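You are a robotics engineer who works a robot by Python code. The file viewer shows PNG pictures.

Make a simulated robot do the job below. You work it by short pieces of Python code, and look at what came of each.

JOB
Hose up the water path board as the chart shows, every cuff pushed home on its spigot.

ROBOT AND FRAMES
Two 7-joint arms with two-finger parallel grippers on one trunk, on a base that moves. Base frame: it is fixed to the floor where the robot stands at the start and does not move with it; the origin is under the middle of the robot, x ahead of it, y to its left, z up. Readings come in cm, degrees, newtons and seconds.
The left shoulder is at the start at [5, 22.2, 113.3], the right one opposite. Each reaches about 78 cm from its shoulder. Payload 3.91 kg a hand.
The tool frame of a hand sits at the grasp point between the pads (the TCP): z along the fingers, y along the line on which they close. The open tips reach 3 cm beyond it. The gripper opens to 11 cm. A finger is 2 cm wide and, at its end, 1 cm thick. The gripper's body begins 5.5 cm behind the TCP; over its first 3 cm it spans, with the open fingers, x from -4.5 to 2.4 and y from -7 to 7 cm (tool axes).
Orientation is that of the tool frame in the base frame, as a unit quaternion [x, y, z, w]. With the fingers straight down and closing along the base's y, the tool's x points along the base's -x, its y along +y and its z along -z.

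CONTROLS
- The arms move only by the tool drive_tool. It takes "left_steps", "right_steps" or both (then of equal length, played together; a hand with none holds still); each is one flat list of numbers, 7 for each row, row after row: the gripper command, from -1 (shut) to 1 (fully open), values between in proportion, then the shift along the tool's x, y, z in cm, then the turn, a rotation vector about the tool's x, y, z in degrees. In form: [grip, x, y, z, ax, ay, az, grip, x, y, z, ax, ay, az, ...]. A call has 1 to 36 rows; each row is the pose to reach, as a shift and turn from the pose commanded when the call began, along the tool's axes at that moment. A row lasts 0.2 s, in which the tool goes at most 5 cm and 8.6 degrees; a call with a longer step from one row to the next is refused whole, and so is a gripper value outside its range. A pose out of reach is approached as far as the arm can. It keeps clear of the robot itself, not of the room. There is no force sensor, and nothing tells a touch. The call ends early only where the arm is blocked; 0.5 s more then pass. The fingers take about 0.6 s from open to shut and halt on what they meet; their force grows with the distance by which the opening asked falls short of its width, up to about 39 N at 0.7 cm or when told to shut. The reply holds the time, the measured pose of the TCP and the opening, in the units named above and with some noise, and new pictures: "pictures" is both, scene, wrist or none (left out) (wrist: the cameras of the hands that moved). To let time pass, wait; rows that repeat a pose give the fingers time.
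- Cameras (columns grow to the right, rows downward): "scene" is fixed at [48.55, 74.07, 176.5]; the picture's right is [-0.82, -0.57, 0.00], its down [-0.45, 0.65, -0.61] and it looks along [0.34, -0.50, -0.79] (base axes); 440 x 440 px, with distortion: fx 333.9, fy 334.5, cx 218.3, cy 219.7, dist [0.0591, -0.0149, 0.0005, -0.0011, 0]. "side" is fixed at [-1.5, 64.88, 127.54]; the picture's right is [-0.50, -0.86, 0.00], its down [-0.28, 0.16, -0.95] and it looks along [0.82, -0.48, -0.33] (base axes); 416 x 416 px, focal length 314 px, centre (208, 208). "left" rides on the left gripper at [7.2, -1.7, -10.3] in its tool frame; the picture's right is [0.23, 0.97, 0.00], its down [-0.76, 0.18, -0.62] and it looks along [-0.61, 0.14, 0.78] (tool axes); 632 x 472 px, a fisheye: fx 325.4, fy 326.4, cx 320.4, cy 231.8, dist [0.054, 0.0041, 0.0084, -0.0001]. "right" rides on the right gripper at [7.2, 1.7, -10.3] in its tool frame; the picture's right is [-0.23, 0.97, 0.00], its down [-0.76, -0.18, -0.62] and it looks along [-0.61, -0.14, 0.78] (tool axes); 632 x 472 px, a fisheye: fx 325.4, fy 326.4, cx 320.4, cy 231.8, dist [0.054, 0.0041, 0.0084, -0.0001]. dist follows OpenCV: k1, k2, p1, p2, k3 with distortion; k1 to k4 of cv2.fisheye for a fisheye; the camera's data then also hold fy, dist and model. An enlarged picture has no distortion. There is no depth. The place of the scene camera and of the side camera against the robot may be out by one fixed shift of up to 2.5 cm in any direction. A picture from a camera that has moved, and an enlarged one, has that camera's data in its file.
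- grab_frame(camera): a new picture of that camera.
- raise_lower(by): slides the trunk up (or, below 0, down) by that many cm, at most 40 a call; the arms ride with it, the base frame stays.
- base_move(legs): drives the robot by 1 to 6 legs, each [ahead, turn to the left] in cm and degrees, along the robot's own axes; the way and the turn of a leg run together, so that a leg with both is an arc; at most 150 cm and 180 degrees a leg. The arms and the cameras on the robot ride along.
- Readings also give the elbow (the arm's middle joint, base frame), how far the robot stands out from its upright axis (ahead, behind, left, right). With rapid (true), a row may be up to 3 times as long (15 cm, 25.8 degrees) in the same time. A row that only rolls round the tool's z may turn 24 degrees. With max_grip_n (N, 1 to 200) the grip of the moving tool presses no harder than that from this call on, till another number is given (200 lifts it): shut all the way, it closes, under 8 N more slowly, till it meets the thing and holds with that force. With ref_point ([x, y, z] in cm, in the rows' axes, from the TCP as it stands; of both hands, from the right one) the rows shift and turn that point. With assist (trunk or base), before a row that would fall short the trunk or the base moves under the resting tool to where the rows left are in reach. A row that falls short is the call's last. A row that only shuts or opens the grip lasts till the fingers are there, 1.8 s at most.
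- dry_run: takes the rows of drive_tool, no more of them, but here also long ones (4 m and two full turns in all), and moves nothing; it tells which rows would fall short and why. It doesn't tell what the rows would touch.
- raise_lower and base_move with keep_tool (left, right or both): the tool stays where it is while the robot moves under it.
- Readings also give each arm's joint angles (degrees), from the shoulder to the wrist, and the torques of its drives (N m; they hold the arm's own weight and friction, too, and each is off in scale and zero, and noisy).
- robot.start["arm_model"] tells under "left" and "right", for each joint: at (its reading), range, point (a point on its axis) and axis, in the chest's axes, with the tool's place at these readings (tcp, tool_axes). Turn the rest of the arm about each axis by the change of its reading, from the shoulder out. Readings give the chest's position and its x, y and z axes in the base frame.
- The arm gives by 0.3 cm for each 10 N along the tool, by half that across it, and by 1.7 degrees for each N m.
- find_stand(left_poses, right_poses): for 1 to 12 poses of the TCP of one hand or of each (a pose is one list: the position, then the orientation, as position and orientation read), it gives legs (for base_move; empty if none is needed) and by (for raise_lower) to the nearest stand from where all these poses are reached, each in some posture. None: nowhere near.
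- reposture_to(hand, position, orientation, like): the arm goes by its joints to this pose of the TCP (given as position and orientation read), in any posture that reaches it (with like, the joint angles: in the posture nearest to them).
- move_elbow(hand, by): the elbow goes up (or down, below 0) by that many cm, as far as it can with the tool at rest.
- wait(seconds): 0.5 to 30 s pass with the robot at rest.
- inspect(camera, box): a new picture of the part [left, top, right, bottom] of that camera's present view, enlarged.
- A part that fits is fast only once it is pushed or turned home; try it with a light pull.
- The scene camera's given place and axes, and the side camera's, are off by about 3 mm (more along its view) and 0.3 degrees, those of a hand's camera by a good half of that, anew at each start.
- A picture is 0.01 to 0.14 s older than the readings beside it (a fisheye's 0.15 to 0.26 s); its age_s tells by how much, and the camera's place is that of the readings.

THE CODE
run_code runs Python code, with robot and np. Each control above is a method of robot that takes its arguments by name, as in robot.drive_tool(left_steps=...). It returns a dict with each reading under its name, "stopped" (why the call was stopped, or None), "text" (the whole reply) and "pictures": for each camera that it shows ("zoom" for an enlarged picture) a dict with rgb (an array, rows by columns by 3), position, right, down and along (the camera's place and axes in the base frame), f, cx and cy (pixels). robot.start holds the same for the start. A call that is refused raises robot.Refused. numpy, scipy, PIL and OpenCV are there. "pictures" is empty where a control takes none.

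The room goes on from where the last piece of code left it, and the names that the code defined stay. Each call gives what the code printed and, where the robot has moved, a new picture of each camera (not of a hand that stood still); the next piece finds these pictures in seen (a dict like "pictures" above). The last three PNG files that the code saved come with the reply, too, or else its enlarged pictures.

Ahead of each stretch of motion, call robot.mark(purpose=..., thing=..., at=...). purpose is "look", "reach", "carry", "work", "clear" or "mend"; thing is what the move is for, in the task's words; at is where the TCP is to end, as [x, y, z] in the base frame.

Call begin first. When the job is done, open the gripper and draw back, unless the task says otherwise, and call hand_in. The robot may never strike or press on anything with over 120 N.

Request:
begin()

```text
The code runs in /workdir/runs/start0.
time: 0.0
left_position: [40.09, 27.9, 120.21]
left_orientation: [-0.001, 1.0, 0.001, 0.001]
left_width: 10.98
left_joint angles: [-23.3, 137.0, 44.5, 90.9, 132.9, -98.3, 32.0]
left_joint torques: [8.19, 4.11, 4.17, -3.2, 0.06, 0.0, 0.03]
left_elbow: [15.53, 41.54, 133.83]
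right_position: [40.04, -4.37, 115.04]
right_orientation: [0.0, 1.0, 0.0, 0.0]
right_width: 10.99
right_joint angles: [104.5, 17.2, -68.6, 89.3, -75.0, 115.2, -101.9]
right_joint torques: [9.89, 0.52, 6.16, -1.36, 0.0, 0.02, -0.07]
right_elbow: [33.04, -29.16, 121.29]
trunk travel left (down, up): [-37.5, 10.7]
robot x, y, heading: [-0.04, 0.04, -0.2]
stands out: [44.8, 29.3, 49.0, 36.0]
chest position: [0.07, 0.14, 113.29]
chest axes: [[1.0, 0.0, 0.0], [0.0, 1.0, 0.0], [0.0, 0.0, 1.0]]
at 0 s; pictures: scene, right, left, side
```

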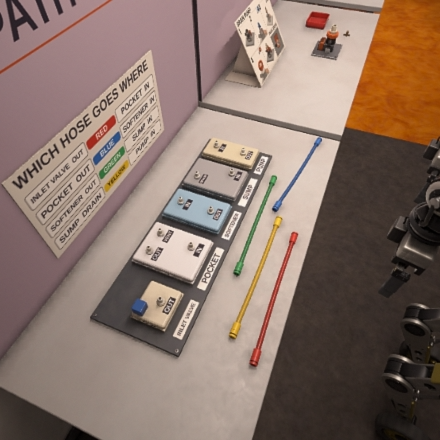

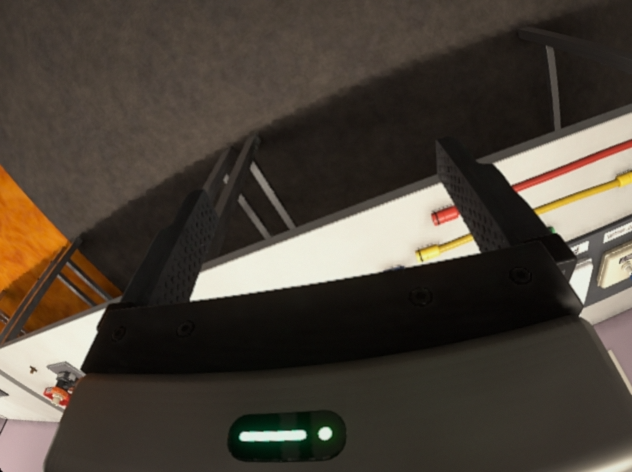

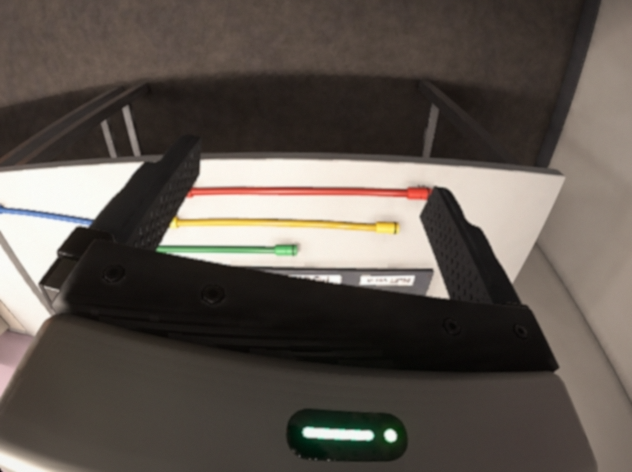

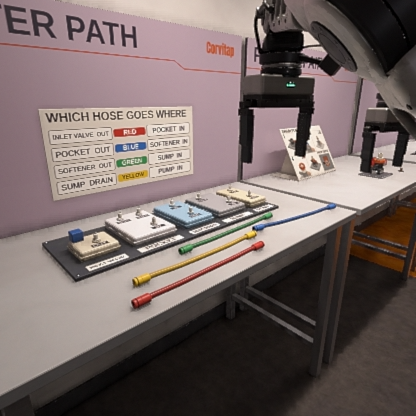

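```python
from PIL import Image
import cv2, json
print(robot.start.keys())
for k,v in robot.start['pictures'].items():
    print(k,{a:b for a,b in v.items() if a!='rgb'})
print(robot.start['arm_model'])
def sv(p,name):
    Image.fromarray(np.asarray(p['rgb']).astype(np.uint8)).save(name)
r=robot.inspect(camera='side',box=[30,95,210,210]); sv(r['pictures']['zoom'],'a.png'); print({a:b for a,b in r['pictures']['zoom'].items() if a!='rgb'}, r['pictures']['zoom']['rgb'].shape)
r=robot.inspect(camera='scene',box=[80,120,340,380]); sv(r['pictures']['zoom'],'b.png')
r=robot.inspect(camera='side',box=[30,170,350,320]); sv(r['pictures']['zoom'],'c.png')
```

```text
dict_keys(['stopped', 'text', 'time', 'left_position', 'left_orientation', 'left_width', 'left_joint angles', 'left_joint torques', 'left_elbow', 'right_position', 'right_orientation', 'right_width', 'right_joint angles', 'right_joint torques', 'right_elbow', 'trunk travel left (down, up)', 'robot x, y, heading', 'stands out', 'chest position', 'chest axes', 'pictures', 'arm_model'])
scene {'position': array([ 48.55,  74.07, 176.5 ]), 'right': array([-0.825 , -0.5651,  0.    ]), 'down': array([-0.448 ,  0.6541, -0.6094]), 'along': array([ 0.3444, -0.5028, -0.7928]), 'f': 333.9, 'cx': 218.3, 'cy': 219.7, 'fy': 334.5, 'dist': array([ 0.0591, -0.0149,  0.0005, -0.0011,  0.    ]), 'model': 'radial', 'age_s': 0.039}
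right {'position': array([ 32.68,  -2.62, 125.36]), 'right': array([2.275e-01, 9.738e-01, 5.000e-04]), 'down': array([ 0.7619, -0.1784,  0.6226]), 'along': array([ 0.6065, -0.1413, -0.7824]), 'f': 325.4, 'cx': 320.4, 'cy': 231.8, 'fy': 326.4, 'dist': array([ 0.054 ,  0.0041,  0.0084, -0.0001]), 'model': 'fisheye', 'age_s': 0.209}
left {'position': array([ 32.95,  26.11, 130.65]), 'right': array([-0.2279,  0.9737,  0.0011]), 'down': array([0.761 , 0.1774, 0.624 ]), 'along': array([ 0.6074,  0.1431, -0.7814]), 'f': 325.4, 'cx': 320.4, 'cy': 231.8, 'fy': 326.4, 'dist': array([ 0.054 ,  0.0041,  0.0084, -0.0001]), 'model': 'fisheye', 'age_s': 0.226}
side {'position': array([ -1.5 ,  64.88, 127.54]), 'right': array([-0.5029, -0.8643,  0.    ]), 'down': array([-0.2826,  0.1644, -0.9451]), 'along': array([ 0.8168, -0.4753, -0.3269]), 'f': 314.1, 'cx': 208.0, 'cy': 208.0, 'age_s': 0.026}
{'left': {'at': [-23.34, 136.96, 44.46, 90.89, 132.87, -98.33, 31.96], 'range': [[-66.0, 170.0], [-23.0, 147.0], [-147.0, 147.0], [2.0, 144.0], [-164.0, 164.0], [-115.0, 115.0], [-172.0, 172.0]], 'point': [[5.0, 15.78, 0.0], [5.0, 22.22, 0.0], [7.58, 28.32, 5.99], [15.31, 41.51, 20.29], [23.65, 38.04, 22.98], [40.11, 27.81, 25.83], [40.11, 27.81, 20.33]], 'axis': [[0.0, -1.0, 0.0], [0.9182, 0.0, -0.3961], [-0.2895, -0.6825, -0.6711], [0.4502, 0.5217, -0.7247], [-0.8401, 0.5224, -0.1458], [-0.528, -0.8492, -0.0005], [-0.001, 0.0, 1.0]], 'slides': [False, False, False, False, False, False, False], 'tcp': [40.13, 27.81, 6.83], 'tool_axes': [[-1.0, -0.0015, -0.001], [-0.0015, 1.0, 0.0], [0.001, 0.0, -1.0]]}, 'right': {'at': [104.5, 17.25, -68.6, 89.3, -75.03, 115.16, -101.95], 'range': [[-66.0, 170.0], [-23.0, 147.0], [-147.0, 147.0], [2.0, 144.0], [-164.0, 164.0], [-115.0, 115.0], [-172.0, 172.0]],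 'point': [[5.0, -15.78, 0.0], [5.0, -22.22, 0.0], [13.25, -24.87, 2.13], [32.87, -29.27, 7.96], [36.44, -21.72, 12.35], [40.11, -4.38, 20.68], [40.11, -4.38, 15.18]], 'axis': [[0.0, -1.0, 0.0], [0.2504, 0.0, -0.9682], [0.9246, -0.2965, 0.2391], [-0.3378, -0.3484, 0.8743], [0.1873, 0.8855, 0.4252], [-0.9784, 0.2069, -0.0001], [0.0001, 0.0001, -1.0]], 'slides': [False, False, False, False, False, False, False], 'tcp': [40.11, -4.38, 1.68], 'tool_axes': [[-1.0, -0.0001, -0.0001], [-0.0001, 1.0, 0.0001], [0.0001, 0.0001, -1.0]]}}
{'position': array([ -1.5 ,  64.88, 127.54]), 'right': array([-0.5029, -0.8643,  0.    ]), 'down': array([-0.2826,  0.1644, -0.9451]), 'along': array([ 0.8168, -0.4753, -0.3269]), 'f': 726.0, 'cx': 411.4, 'cy': 336.3, 'age_s': 0.026} (416, 416, 3)
at 0 s; pictures: a.png, b.png, c.png
```

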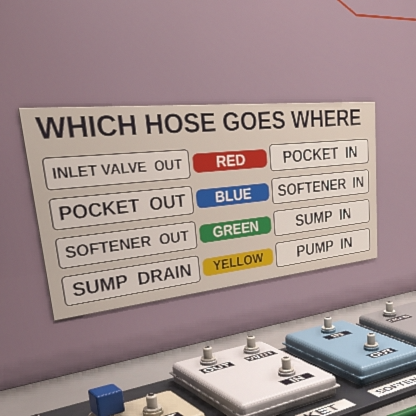

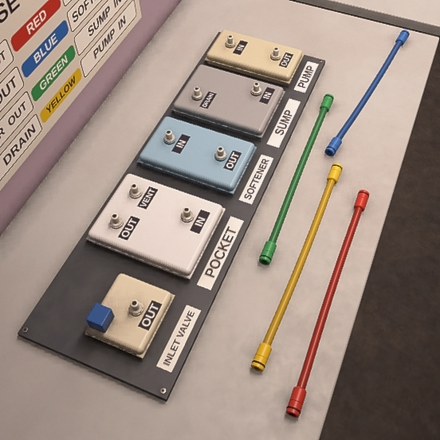

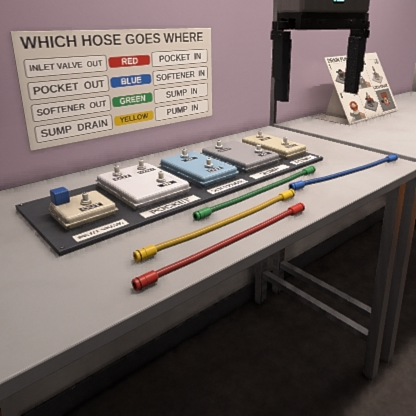

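```python
Z={}
def zoom(cam,box,name,up=2):
    r=robot.inspect(camera=cam,box=box); p=r['pictures']['zoom']; Z[name]=p
    im=Image.fromarray(np.asarray(p['rgb']).astype(np.uint8))
    im=im.resize((im.width*up,im.height*up),Image.LANCZOS); im.save(name+'.png'); p['up']=up
    return p
zoom('scene',[120,220,220,320],'s1');zoom('scene',[155,170,245,260],'s2');zoom('scene',[185,125,275,215],'s3')
```

```text
at 0 s; pictures: s1.png, s2.png, s3.png
```

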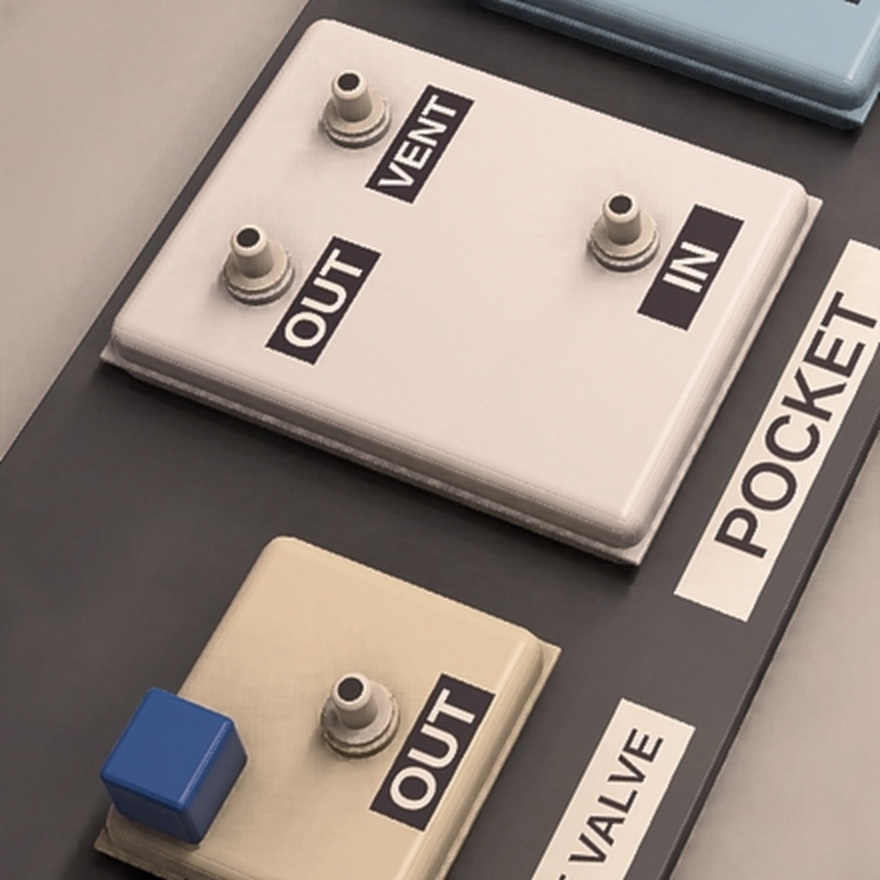

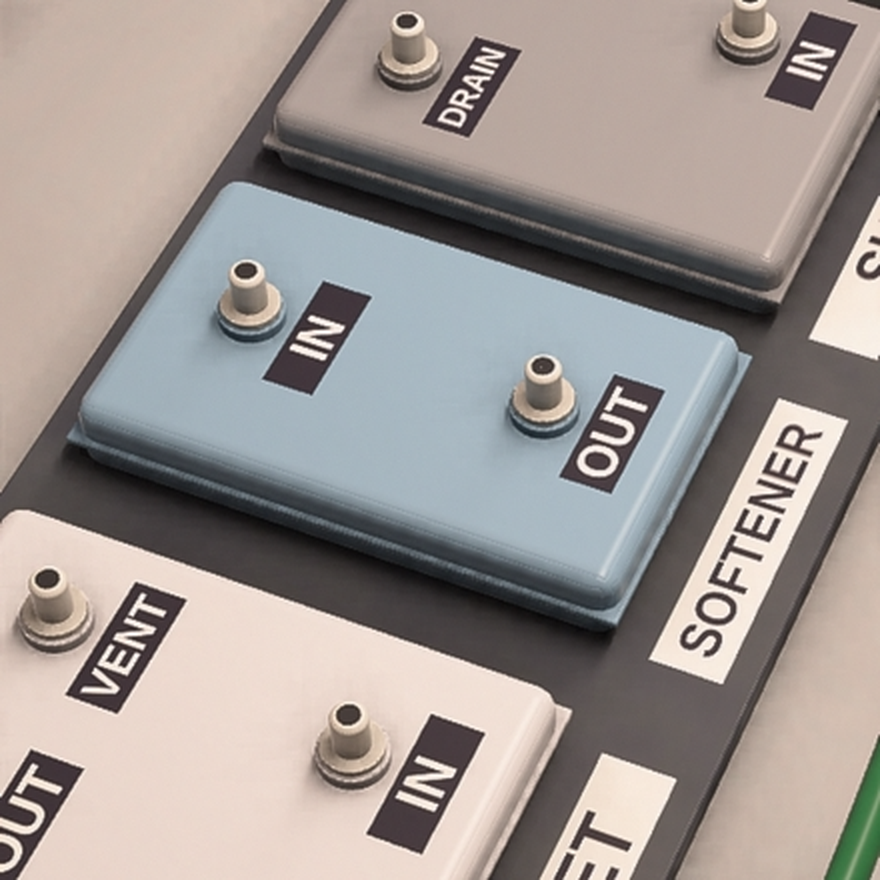

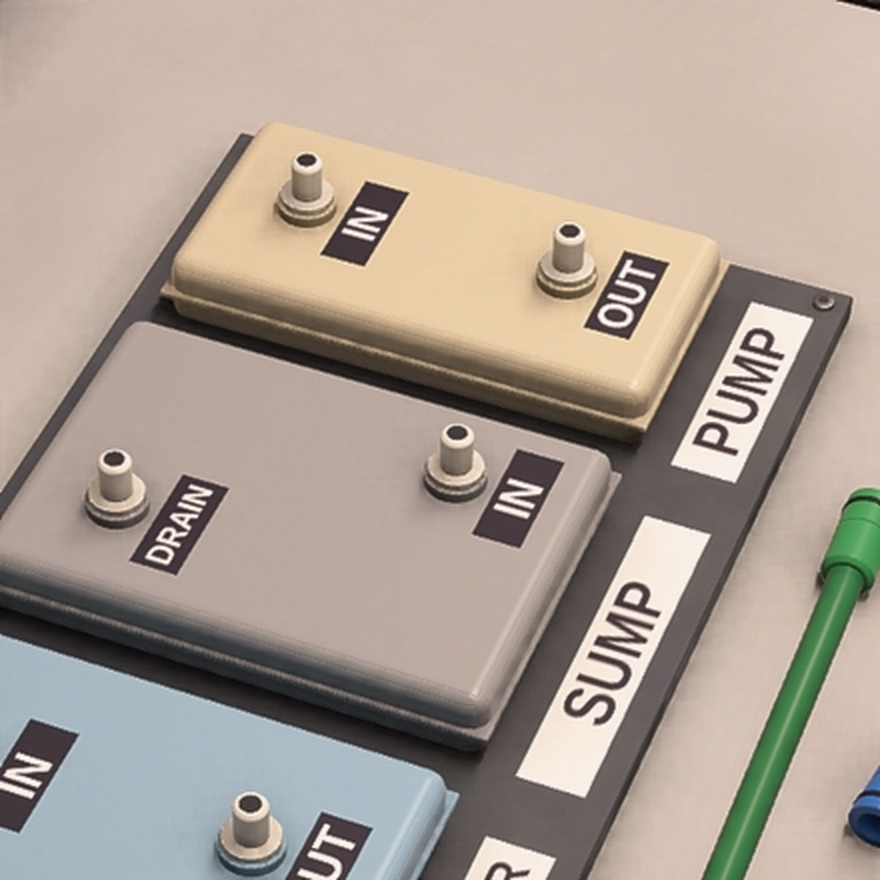

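```python
zoom('side',[60,190,160,290],'d1');zoom('side',[130,170,220,260],'d2');zoom('side',[190,165,280,255],'d3')
```

```text
at 0 s; pictures: d1.png, d2.png, d3.png
```

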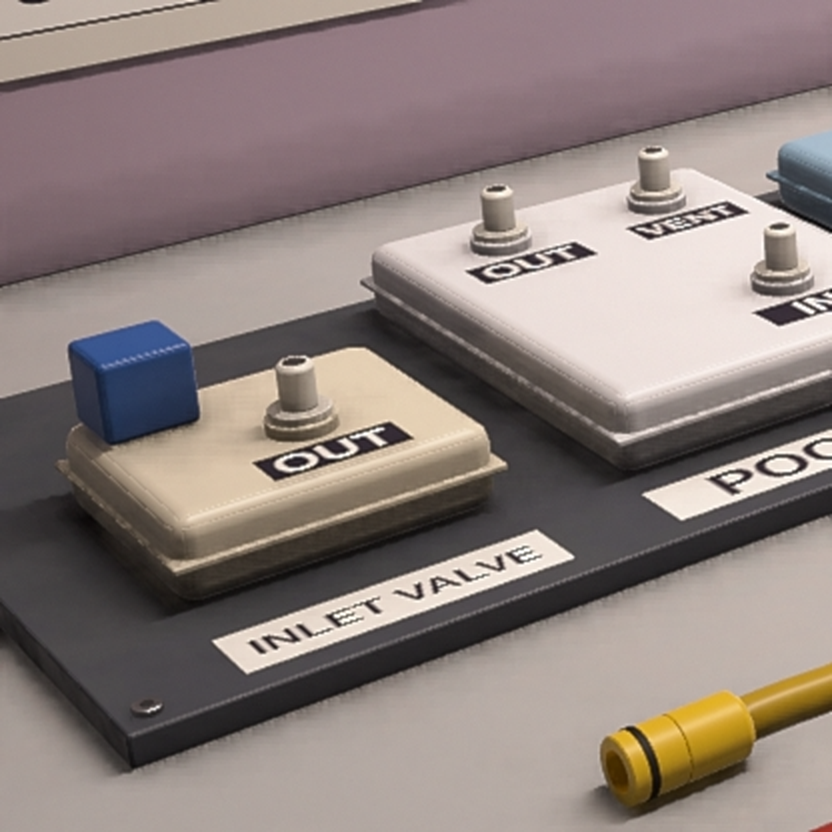

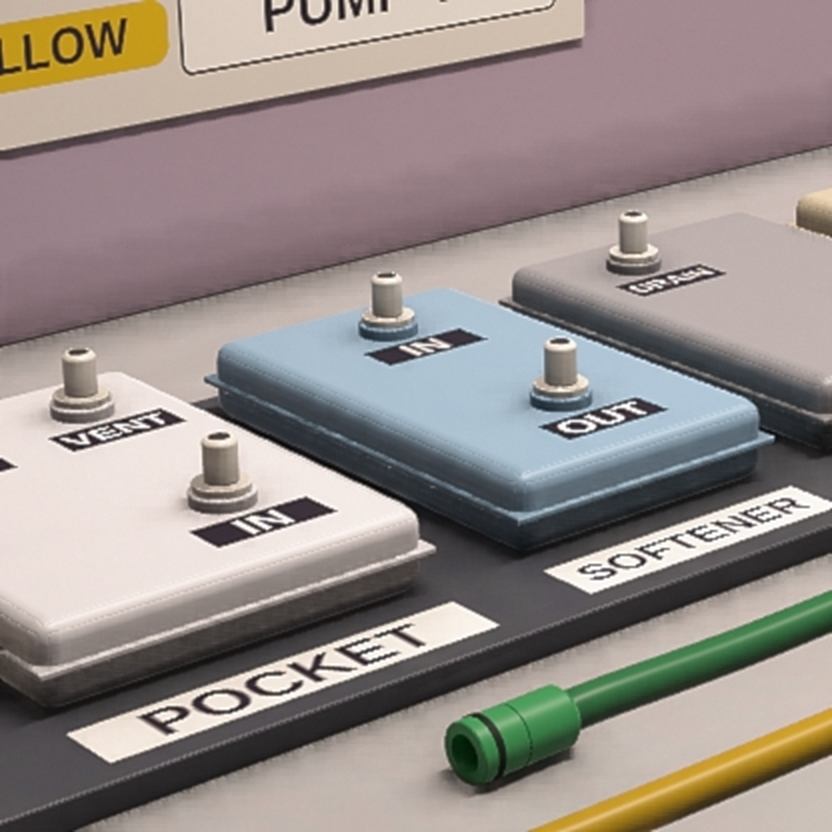

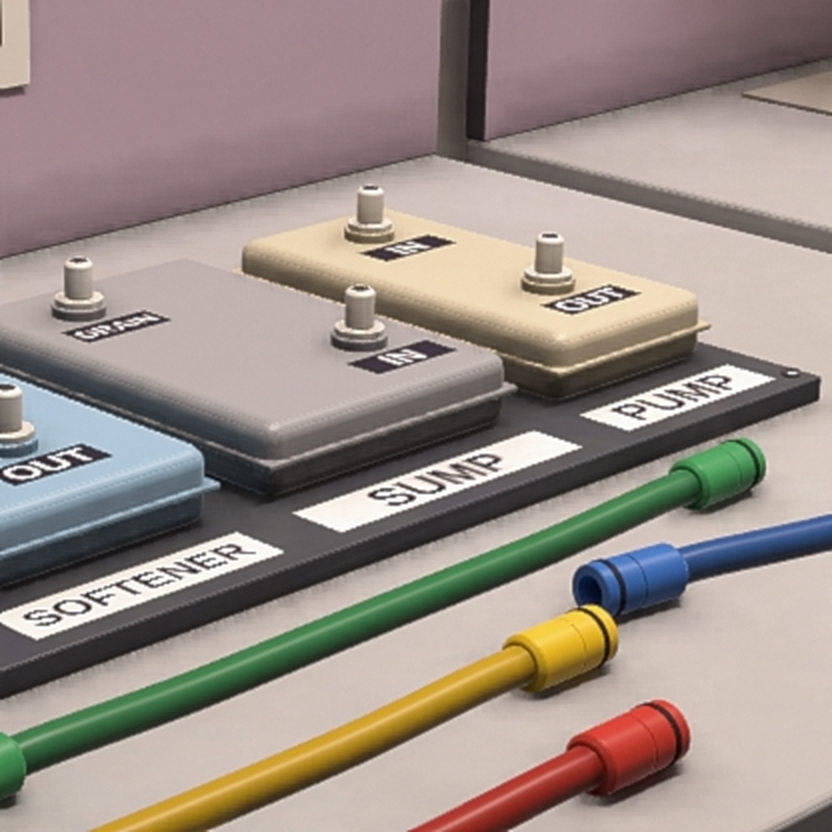

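```python
def ray(p,u,v,up=None):
    up=p.get('up',1) if up is None else up
    u=(u+0.5)/up-0.5; v=(v+0.5)/up-0.5
    fx=p['f']; fy=p.get('fy',fx)
    K=np.array([[fx,0,p['cx']],[0,fy,p['cy']],[0,0,1.]])
    m=p.get('model')
    pt=np.array([[[u,v]]],float)
    if m=='fisheye': x,y=cv2.fisheye.undistortPoints(pt,K,np.array(p['dist'],float))[0,0]
    elif m=='radial': x,y=cv2.undistortPoints(pt,K,np.array(p['dist'],float))[0,0]
    else: x,y=(u-p['cx'])/fx,(v-p['cy'])/fy
    d=x*np.array(p['right'])+y*np.array(p['down'])+np.array(p['along'])
    return np.array(p['position'],float),d/np.linalg.norm(d)
def proj(p,X,up=None):
    up=p.get('up',1) if up is None else up
    X=np.array(X,float)-p['position']
    c=np.array([X@p['right'],X@p['down'],X@p['along']])
    fx=p['f']; fy=p.get('fy',fx)
    K=np.array([[fx,0,p['cx']],[0,fy,p['cy']],[0,0,1.]])
    m=p.get('model')
    if m=='fisheye': uv=cv2.fisheye.projectPoints(c.reshape(1,1,3),np.zeros(3),np.zeros(3),K,np.array(p['dist'],float))[0][0,0]
    elif m=='radial': uv=cv2.projectPoints(c.reshape(1,1,3),np.zeros(3),np.zeros(3),K,np.array(p['dist'],float))[0][0,0]
    else: uv=np.array([fx*c[0]/c[2]+p['cx'],fy*c[1]/c[2]+p['cy']])
    return (uv+0.5)*up-0.5
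def tri(rays):
    A=np.zeros((3,3));b=np.zeros(3)
    for o,d in rays:
        M=np.eye(3)-np.outer(d,d);A+=M;b+=M@o
    X=np.linalg.solve(A,b)
    return X,[float(np.linalg.norm(np.cross(X-o,d))) for o,d in rays]
def onz(r,z):
    o,d=r; return o+d*(z-o[2])/d[2]
np.set_printoptions(precision=2,suppress=True)
obs={'valve_out':[('s1',350,688),('d1',294,360)],
'pocket_out':[('s1',247,237),('d1',496,188)],
'pocket_vent':[('s1',348,81),('d1',653,150)],
'pocket_in':[('s1',621,204),('d2',219,437)],
'soft_in':[('s2',245,270),('d2',386,275)],
'soft_out':[('s2',542,365),('d2',559,341)],
'sump_drain':[('s3',114,458),('d3',78,260)],
'sump_in':[('s3',456,433),('d3',360,287)],
'pump_in':[('s3',306,160),('d3',370,188)],
'pump_out':[('s3',569,231),('d3',549,235)]}
SP={}
for k,o in obs.items():
    X,e=tri([ray(Z[n],u,v) for n,u,v in o]); SP[k]=X; print(k,X,np.round(e,2))
zoom('scene',[210,250,330,370],'s4');zoom('scene',[255,130,335,210],'s5');zoom('scene',[225,200,305,280],'s6')
```

```text
valve_out [82.94 51.62 92.67] [0.1 0.1]
pocket_out [96.42 41.18 92.64] [0.15 0.15]
pocket_vent [97.87 34.32 92.61] [0.18 0.18]
pocket_in [86.85 33.03 92.6 ] [0.19 0.19]
soft_in [100.75  20.65  92.62] [0.22 0.22]
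soft_out [89.97 18.41 92.65] [0.24 0.24]
sump_drain [103.38   7.97  92.67] [0.27 0.27]
sump_in [93.82 -0.08 92.74] [0.25 0.25]
pump_in [107.08  -9.58  92.67] [0.32 0.32]
pump_out [ 96.29 -11.78  92.74] [0.32 0.32]
at 0 s; pictures: s4.png, s5.png, s6.png
```

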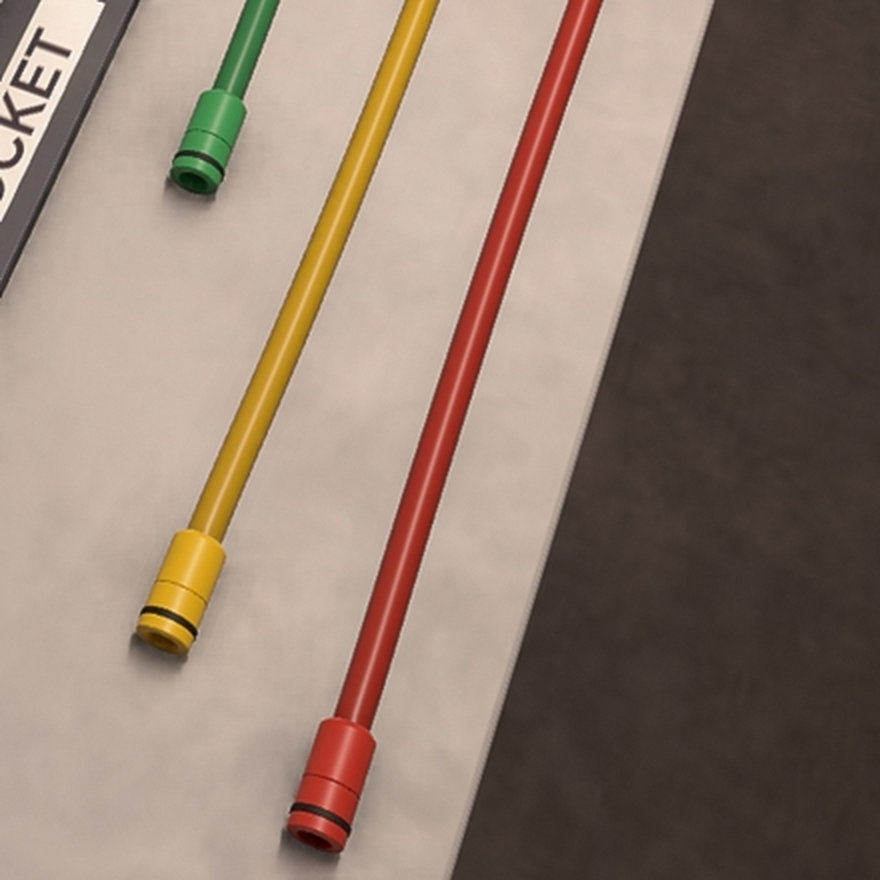

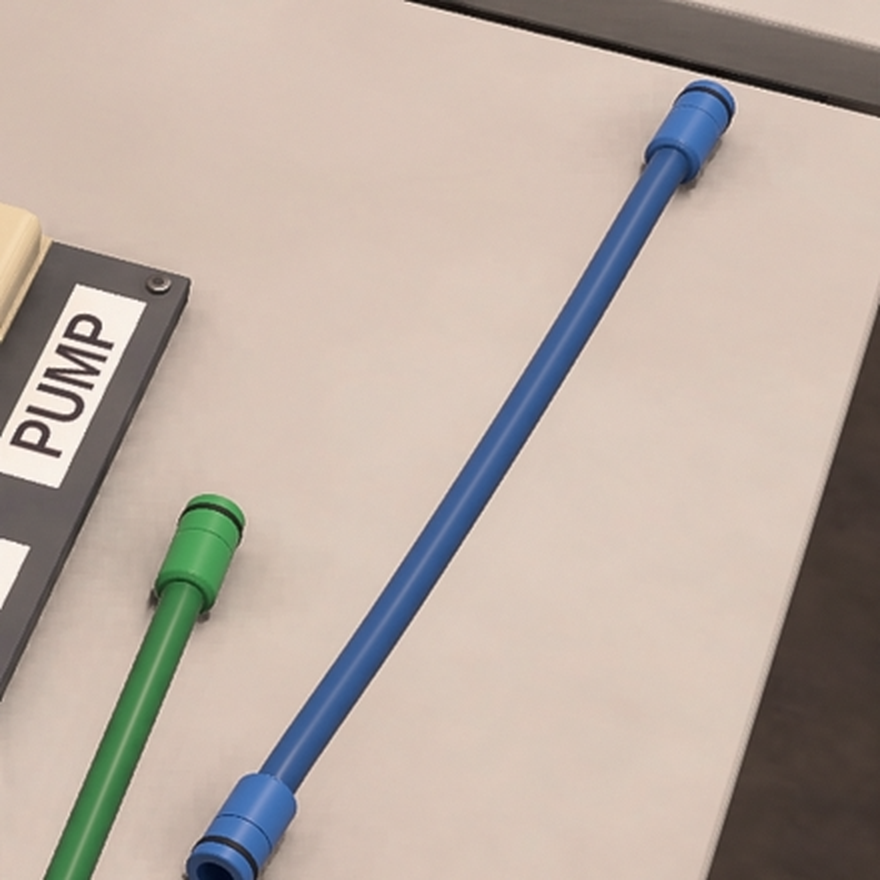

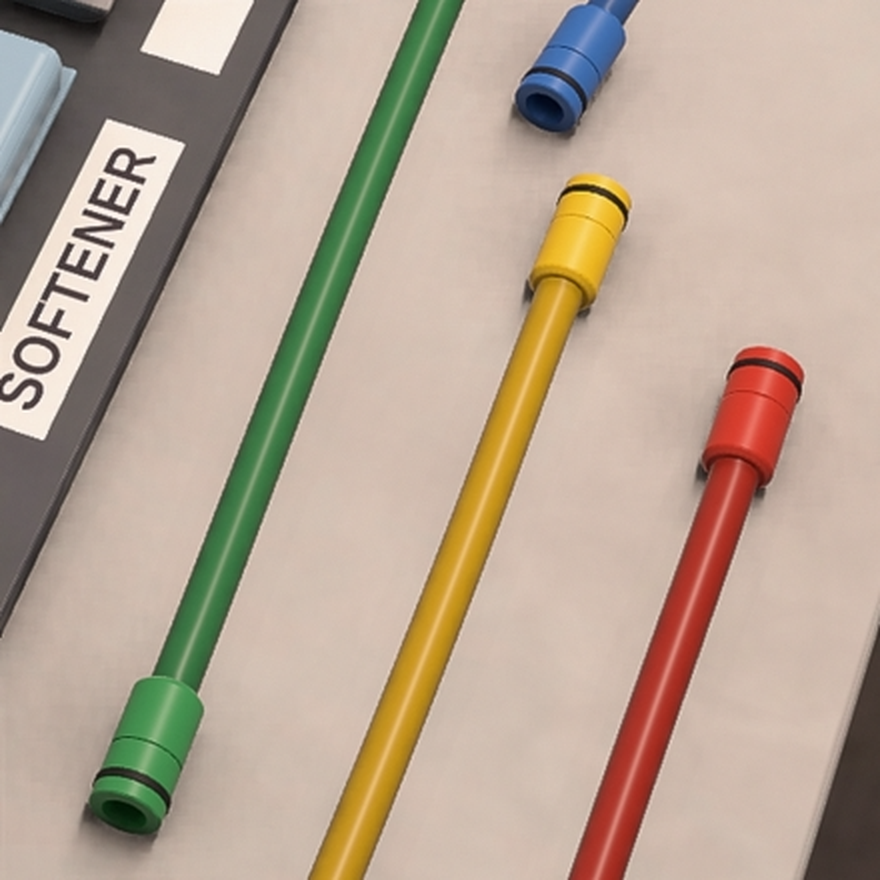

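```python
zoom('side',[120,240,200,320],'d4');zoom('side',[275,175,345,245],'d5');zoom('left',[340,150,460,270],'l1')
```

```text
at 0 s; pictures: d4.png, d5.png, l1.png
```

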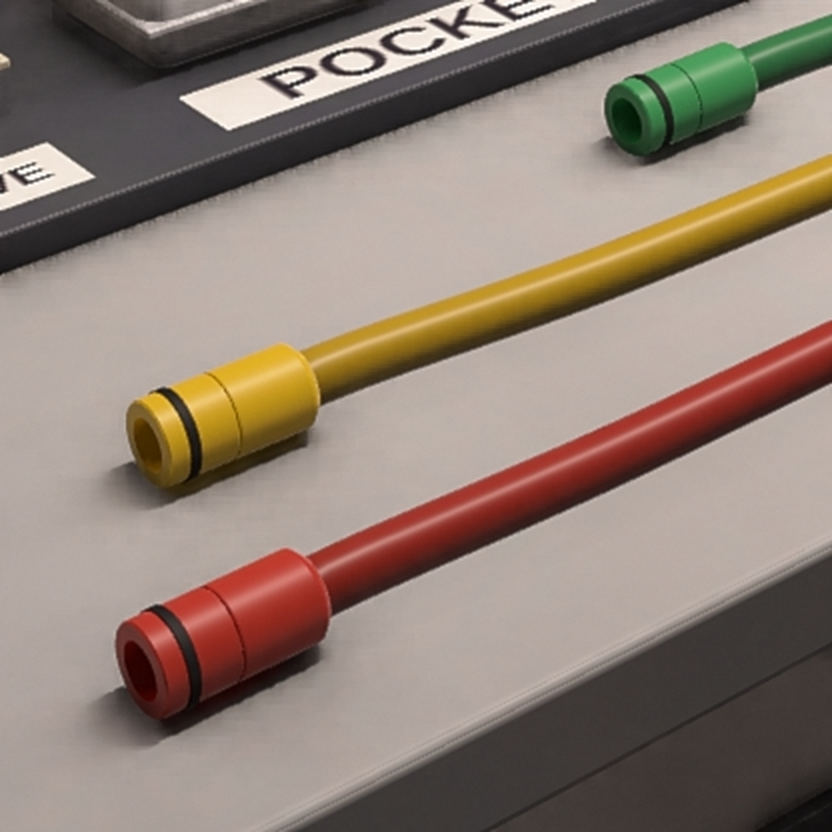

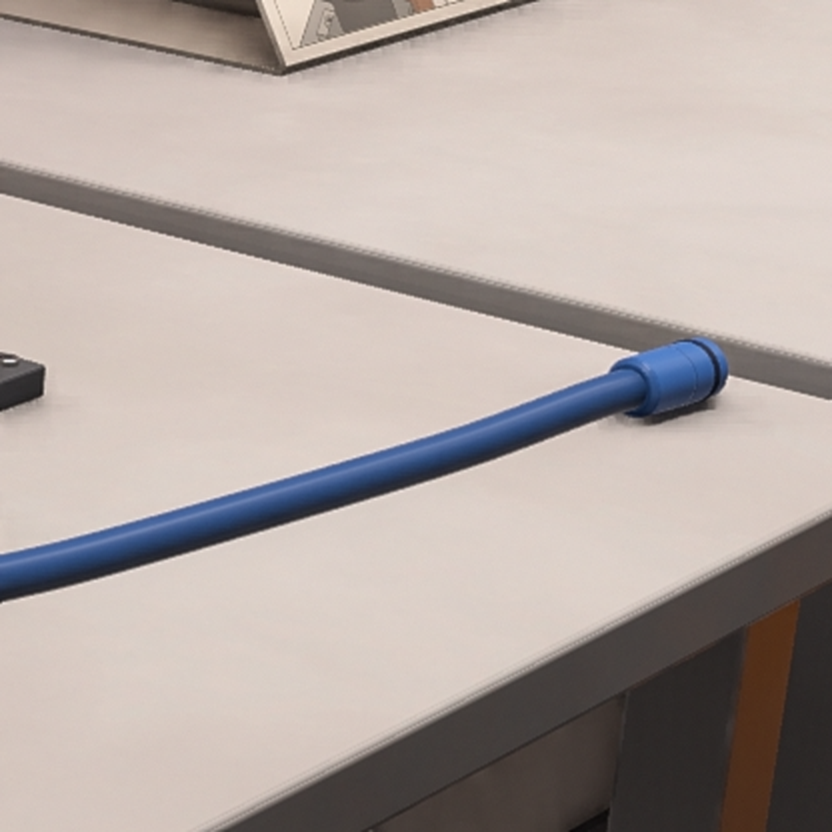

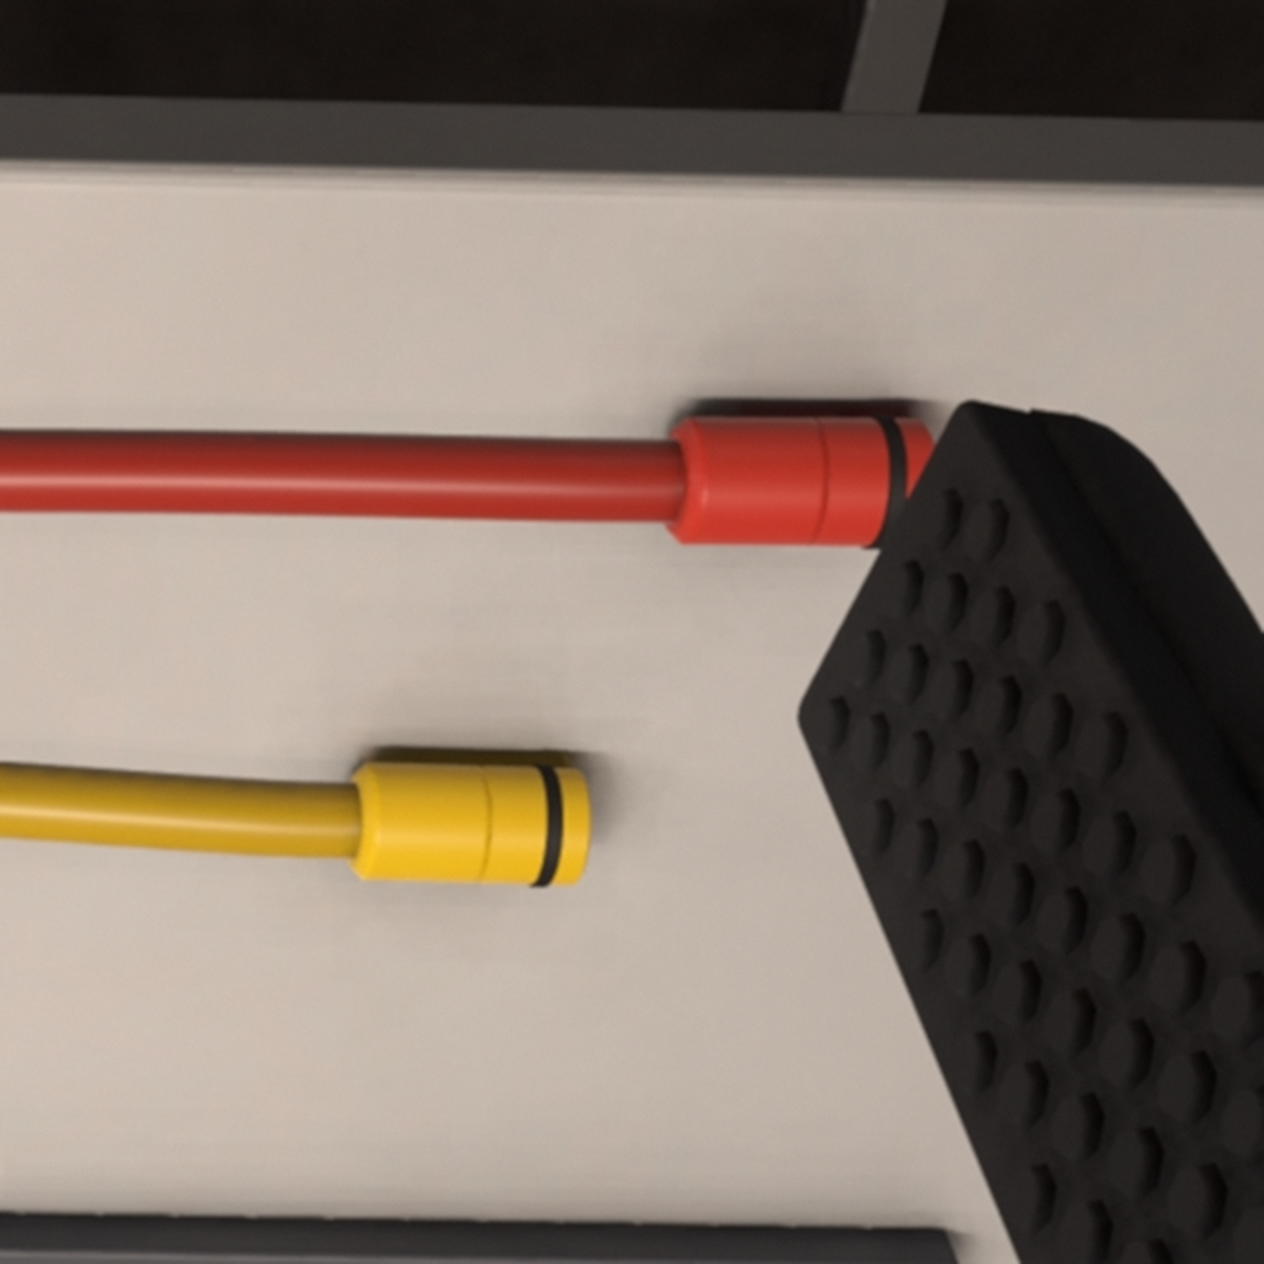

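```python
obs={'yellowL_mouth':[('s4',163,640),('d4',146,446)],
'redL_mouth':[('s4',316,838),('d4',140,670)],
'greenL_mouth':[('s4',196,178),('d4',625,118)],
'blueL_mouth':[('s6',545,106),('d3',590,588)],
'board_screw_pump':[('s3',824,301),('d3',790,372)],
'pocket_label_corner':[('s1',748,621),('d2',110,762)],
'yellowL_back':[('s4',203,541),('d4',309,378)],
'redL_back':[('s4',353,729),('d4',320,586)],
'redR_back':[('s6',734,463),('d3',590,770)],
'yellowR_back':[('s6',561,282),('d3',524,666)],
'greenR_back':[('s5',183,590),('d3',686,486)],
'blueR_back':[('s5',669,158),('d5',630,390)],
'blueL_back':[('s6',603,17),('d3',675,565)],
'greenL_back':[('s6',170,689),('d4',745,73)],
'valve_base':[('s1',360,722),('d1',302,420)],
'valve_collar':[('s1',359,712),('d1',300,408)],
'valve_labelcorner':[('s1',422,830),('d1',275,481)],
'bluecube':[('s1',188,818),('d1',104,368)],
}
PT={}
for k,o in obs.items():
    X,e=tri([ray(Z[n],u,v) for n,u,v in o]); PT[k]=X; print(k,X,np.round(e,2))
sc=robot.start['pictures']['scene']; sd=robot.start['pictures']['side']
zt=86.5
for nm,uv in [('front edge1',(250,440)),('front2',(300,260)),('front corner R',(342,141)),('wall1',(0,355)),('wall2',(199,106)),('left end',(0,390)),('left end2',(100,440))]:
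    print(nm,onz(ray(sc,*uv),zt))
```

```text
yellowL_mouth [62.31 47.65 86.99] [0.14 0.14]
redL_mouth [54.25 50.36 87.08] [0.11 0.11]
greenL_mouth [71.41 31.32 87.09] [0.26 0.26]
blueL_mouth [73.92  3.18 87.2 ] [0.27 0.27]
board_screw_pump [ 88.69 -19.48  87.32] [0.37 0.37]
pocket_label_corner [75.96 41.02 87.18] [0.16 0.16]
yellowL_back [63.06 43.63 87.05] [0.02 0.02]
redL_back [55.03 46.37 87.13] [0. 0.]
redR_back [63.03 11.63 86.76] [0.3 0.3]
yellowR_back [70.32  8.74 86.83] [0.31 0.31]
greenR_back [80.8  -7.1  86.94] [0.37 0.37]
blueR_back [ 76.71 -36.47  86.88] [0.44 0.44]
blueL_back [74.18 -1.03 87.17] [0.34 0.34]
greenL_back [72.49 27.24 86.9 ] [0.12 0.12]
valve_base [82.83 51.67 90.52] [0.05 0.05]
valve_collar [82.9  51.61 90.95] [0.11 0.11]
valve_labelcorner [79.13 53.25 90.26] [0.1 0.1]
bluecube [83.98 57.42 93.21] [0.04 0.04]
front edge1 [46.96 63.86 86.5 ]
front2 [57.85 15.65 86.5 ]
front corner R [ 68.73 -45.26  86.5 ]
wall1 [108.88  83.86  86.5 ]
wall2 [131.81 -31.94  86.5 ]
left end [101.68  88.58  86.5 ]
left end2 [74.52 82.46 86.5 ]
at 0 s; pictures: none, as the robot has not moved
```

```python
zoom('side',[210,0,416,206],'g1');zoom('scene',[240,130,440,440],'g2');zoom('side',[150,200,416,416],'g3')
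```

```text
at 0 s; pictures: g1.png, g2.png, g3.png
```

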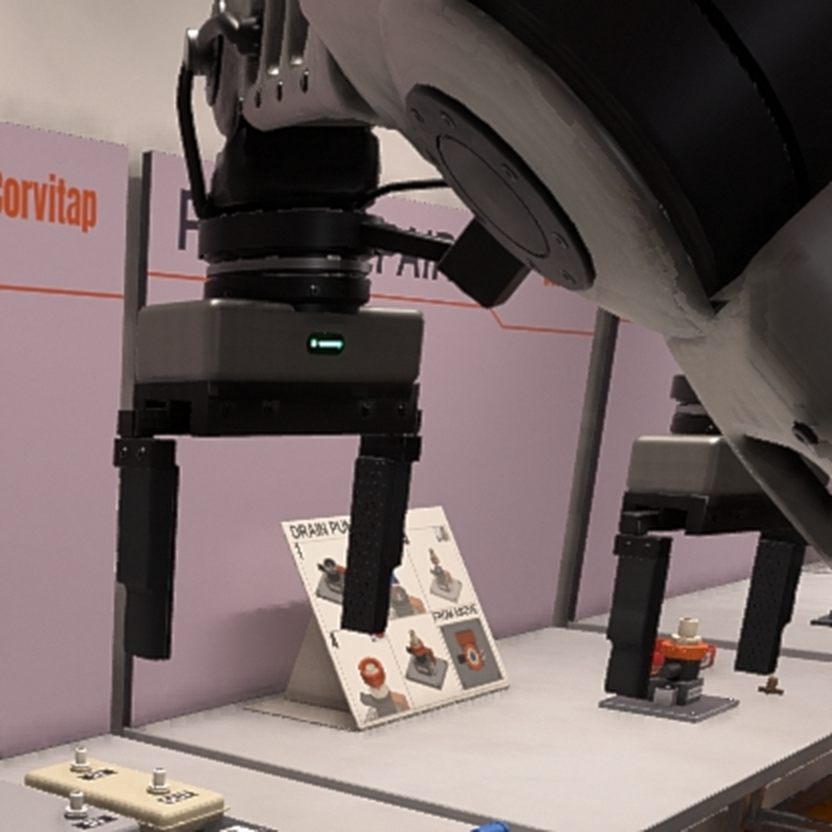

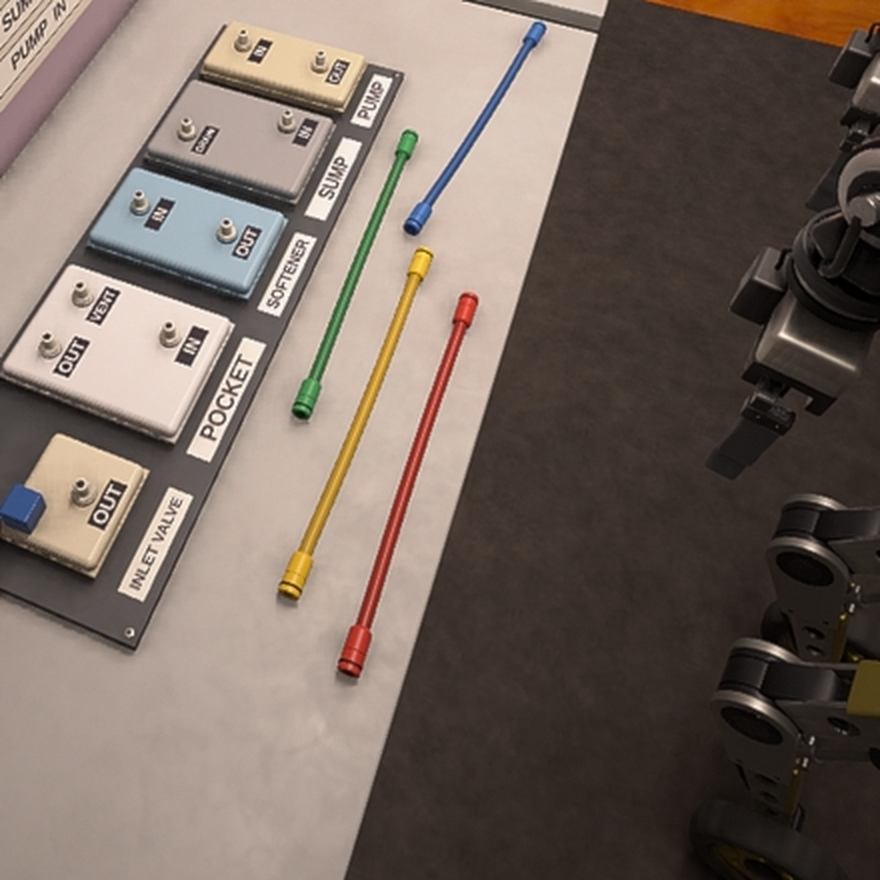

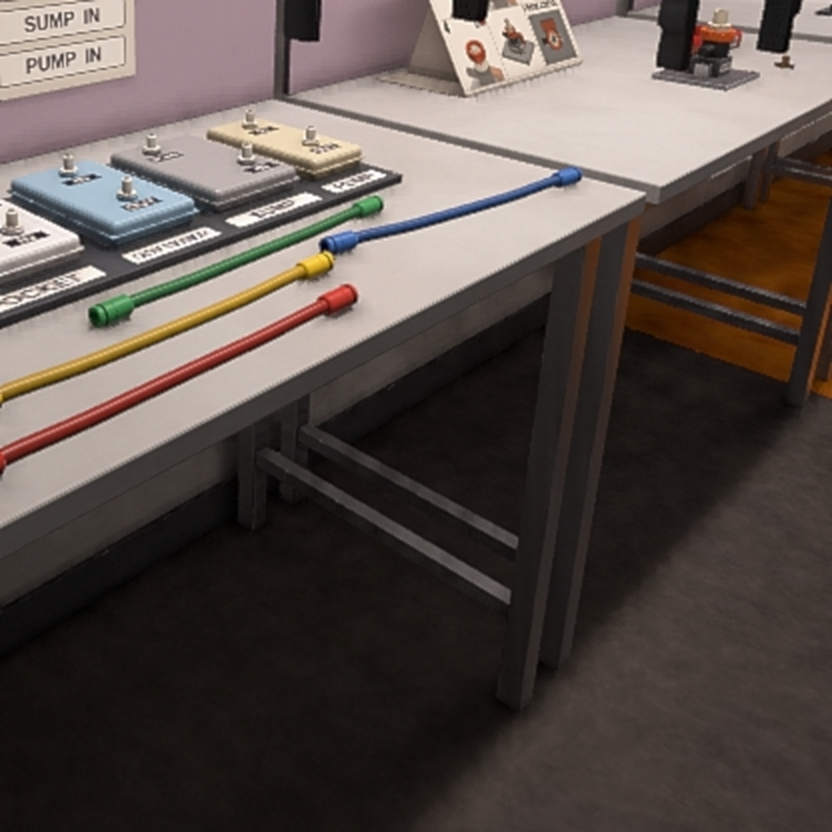

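```python
r1=ray(Z['g2'],812,505); r2=ray(Z['g2'],757,650)
A=np.array([[r1[1][0],-r2[1][0]],[r1[1][2],-r2[1][2]],[r1[1][1],r2[1][1]]]); b=np.array([0,0,-2*r1[0][1]])
t=np.linalg.lstsq(A,b,rcond=None)[0]; print('knees',r1[0]+t[0]*r1[1],r2[0]+t[1]*r2[1])
print('leg foot',onz(ray(Z['g3'],515,705),0),onz(ray(Z['g3'],555,665),0),onz(ray(Z['g3'],252,528),0))
print('wheel',onz(ray(Z['g2'],692,830),12))
L=robot.start['pictures']['left']; Rr=robot.start['pictures']['right']
print('leg L',onz(ray(L,425,155),0), onz(ray(L,420,82),0),onz(ray(L,146,86),0),onz(ray(Rr,523,33),0),onz(ray(Rr,255,133),0))
print(Z['l1']['f'])
zoom('left',[150,170,330,290],'l2');zoom('right',[400,180,480,280],'r1');zoom('left',[330,240,450,310],'l3')
```

```text
knees [ 16.34 -11.36  54.68] [16.77 11.36 54.57]
leg foot [ 74.69 -39.73   0.  ] [ 76.95 -51.56   0.  ] [130.21 -27.72   0.  ]
wheel [ 5.9 20.6 12. ]
leg L [80.94 85.79  0.  ] [50.78 71.48  0.  ] [ 74.95 -39.28   0.  ] [52.26 73.41  0.  ] [ 73.63 -39.59   0.  ]
1577.0
at 0 s; pictures: l2.png, r1.png, l3.png
```

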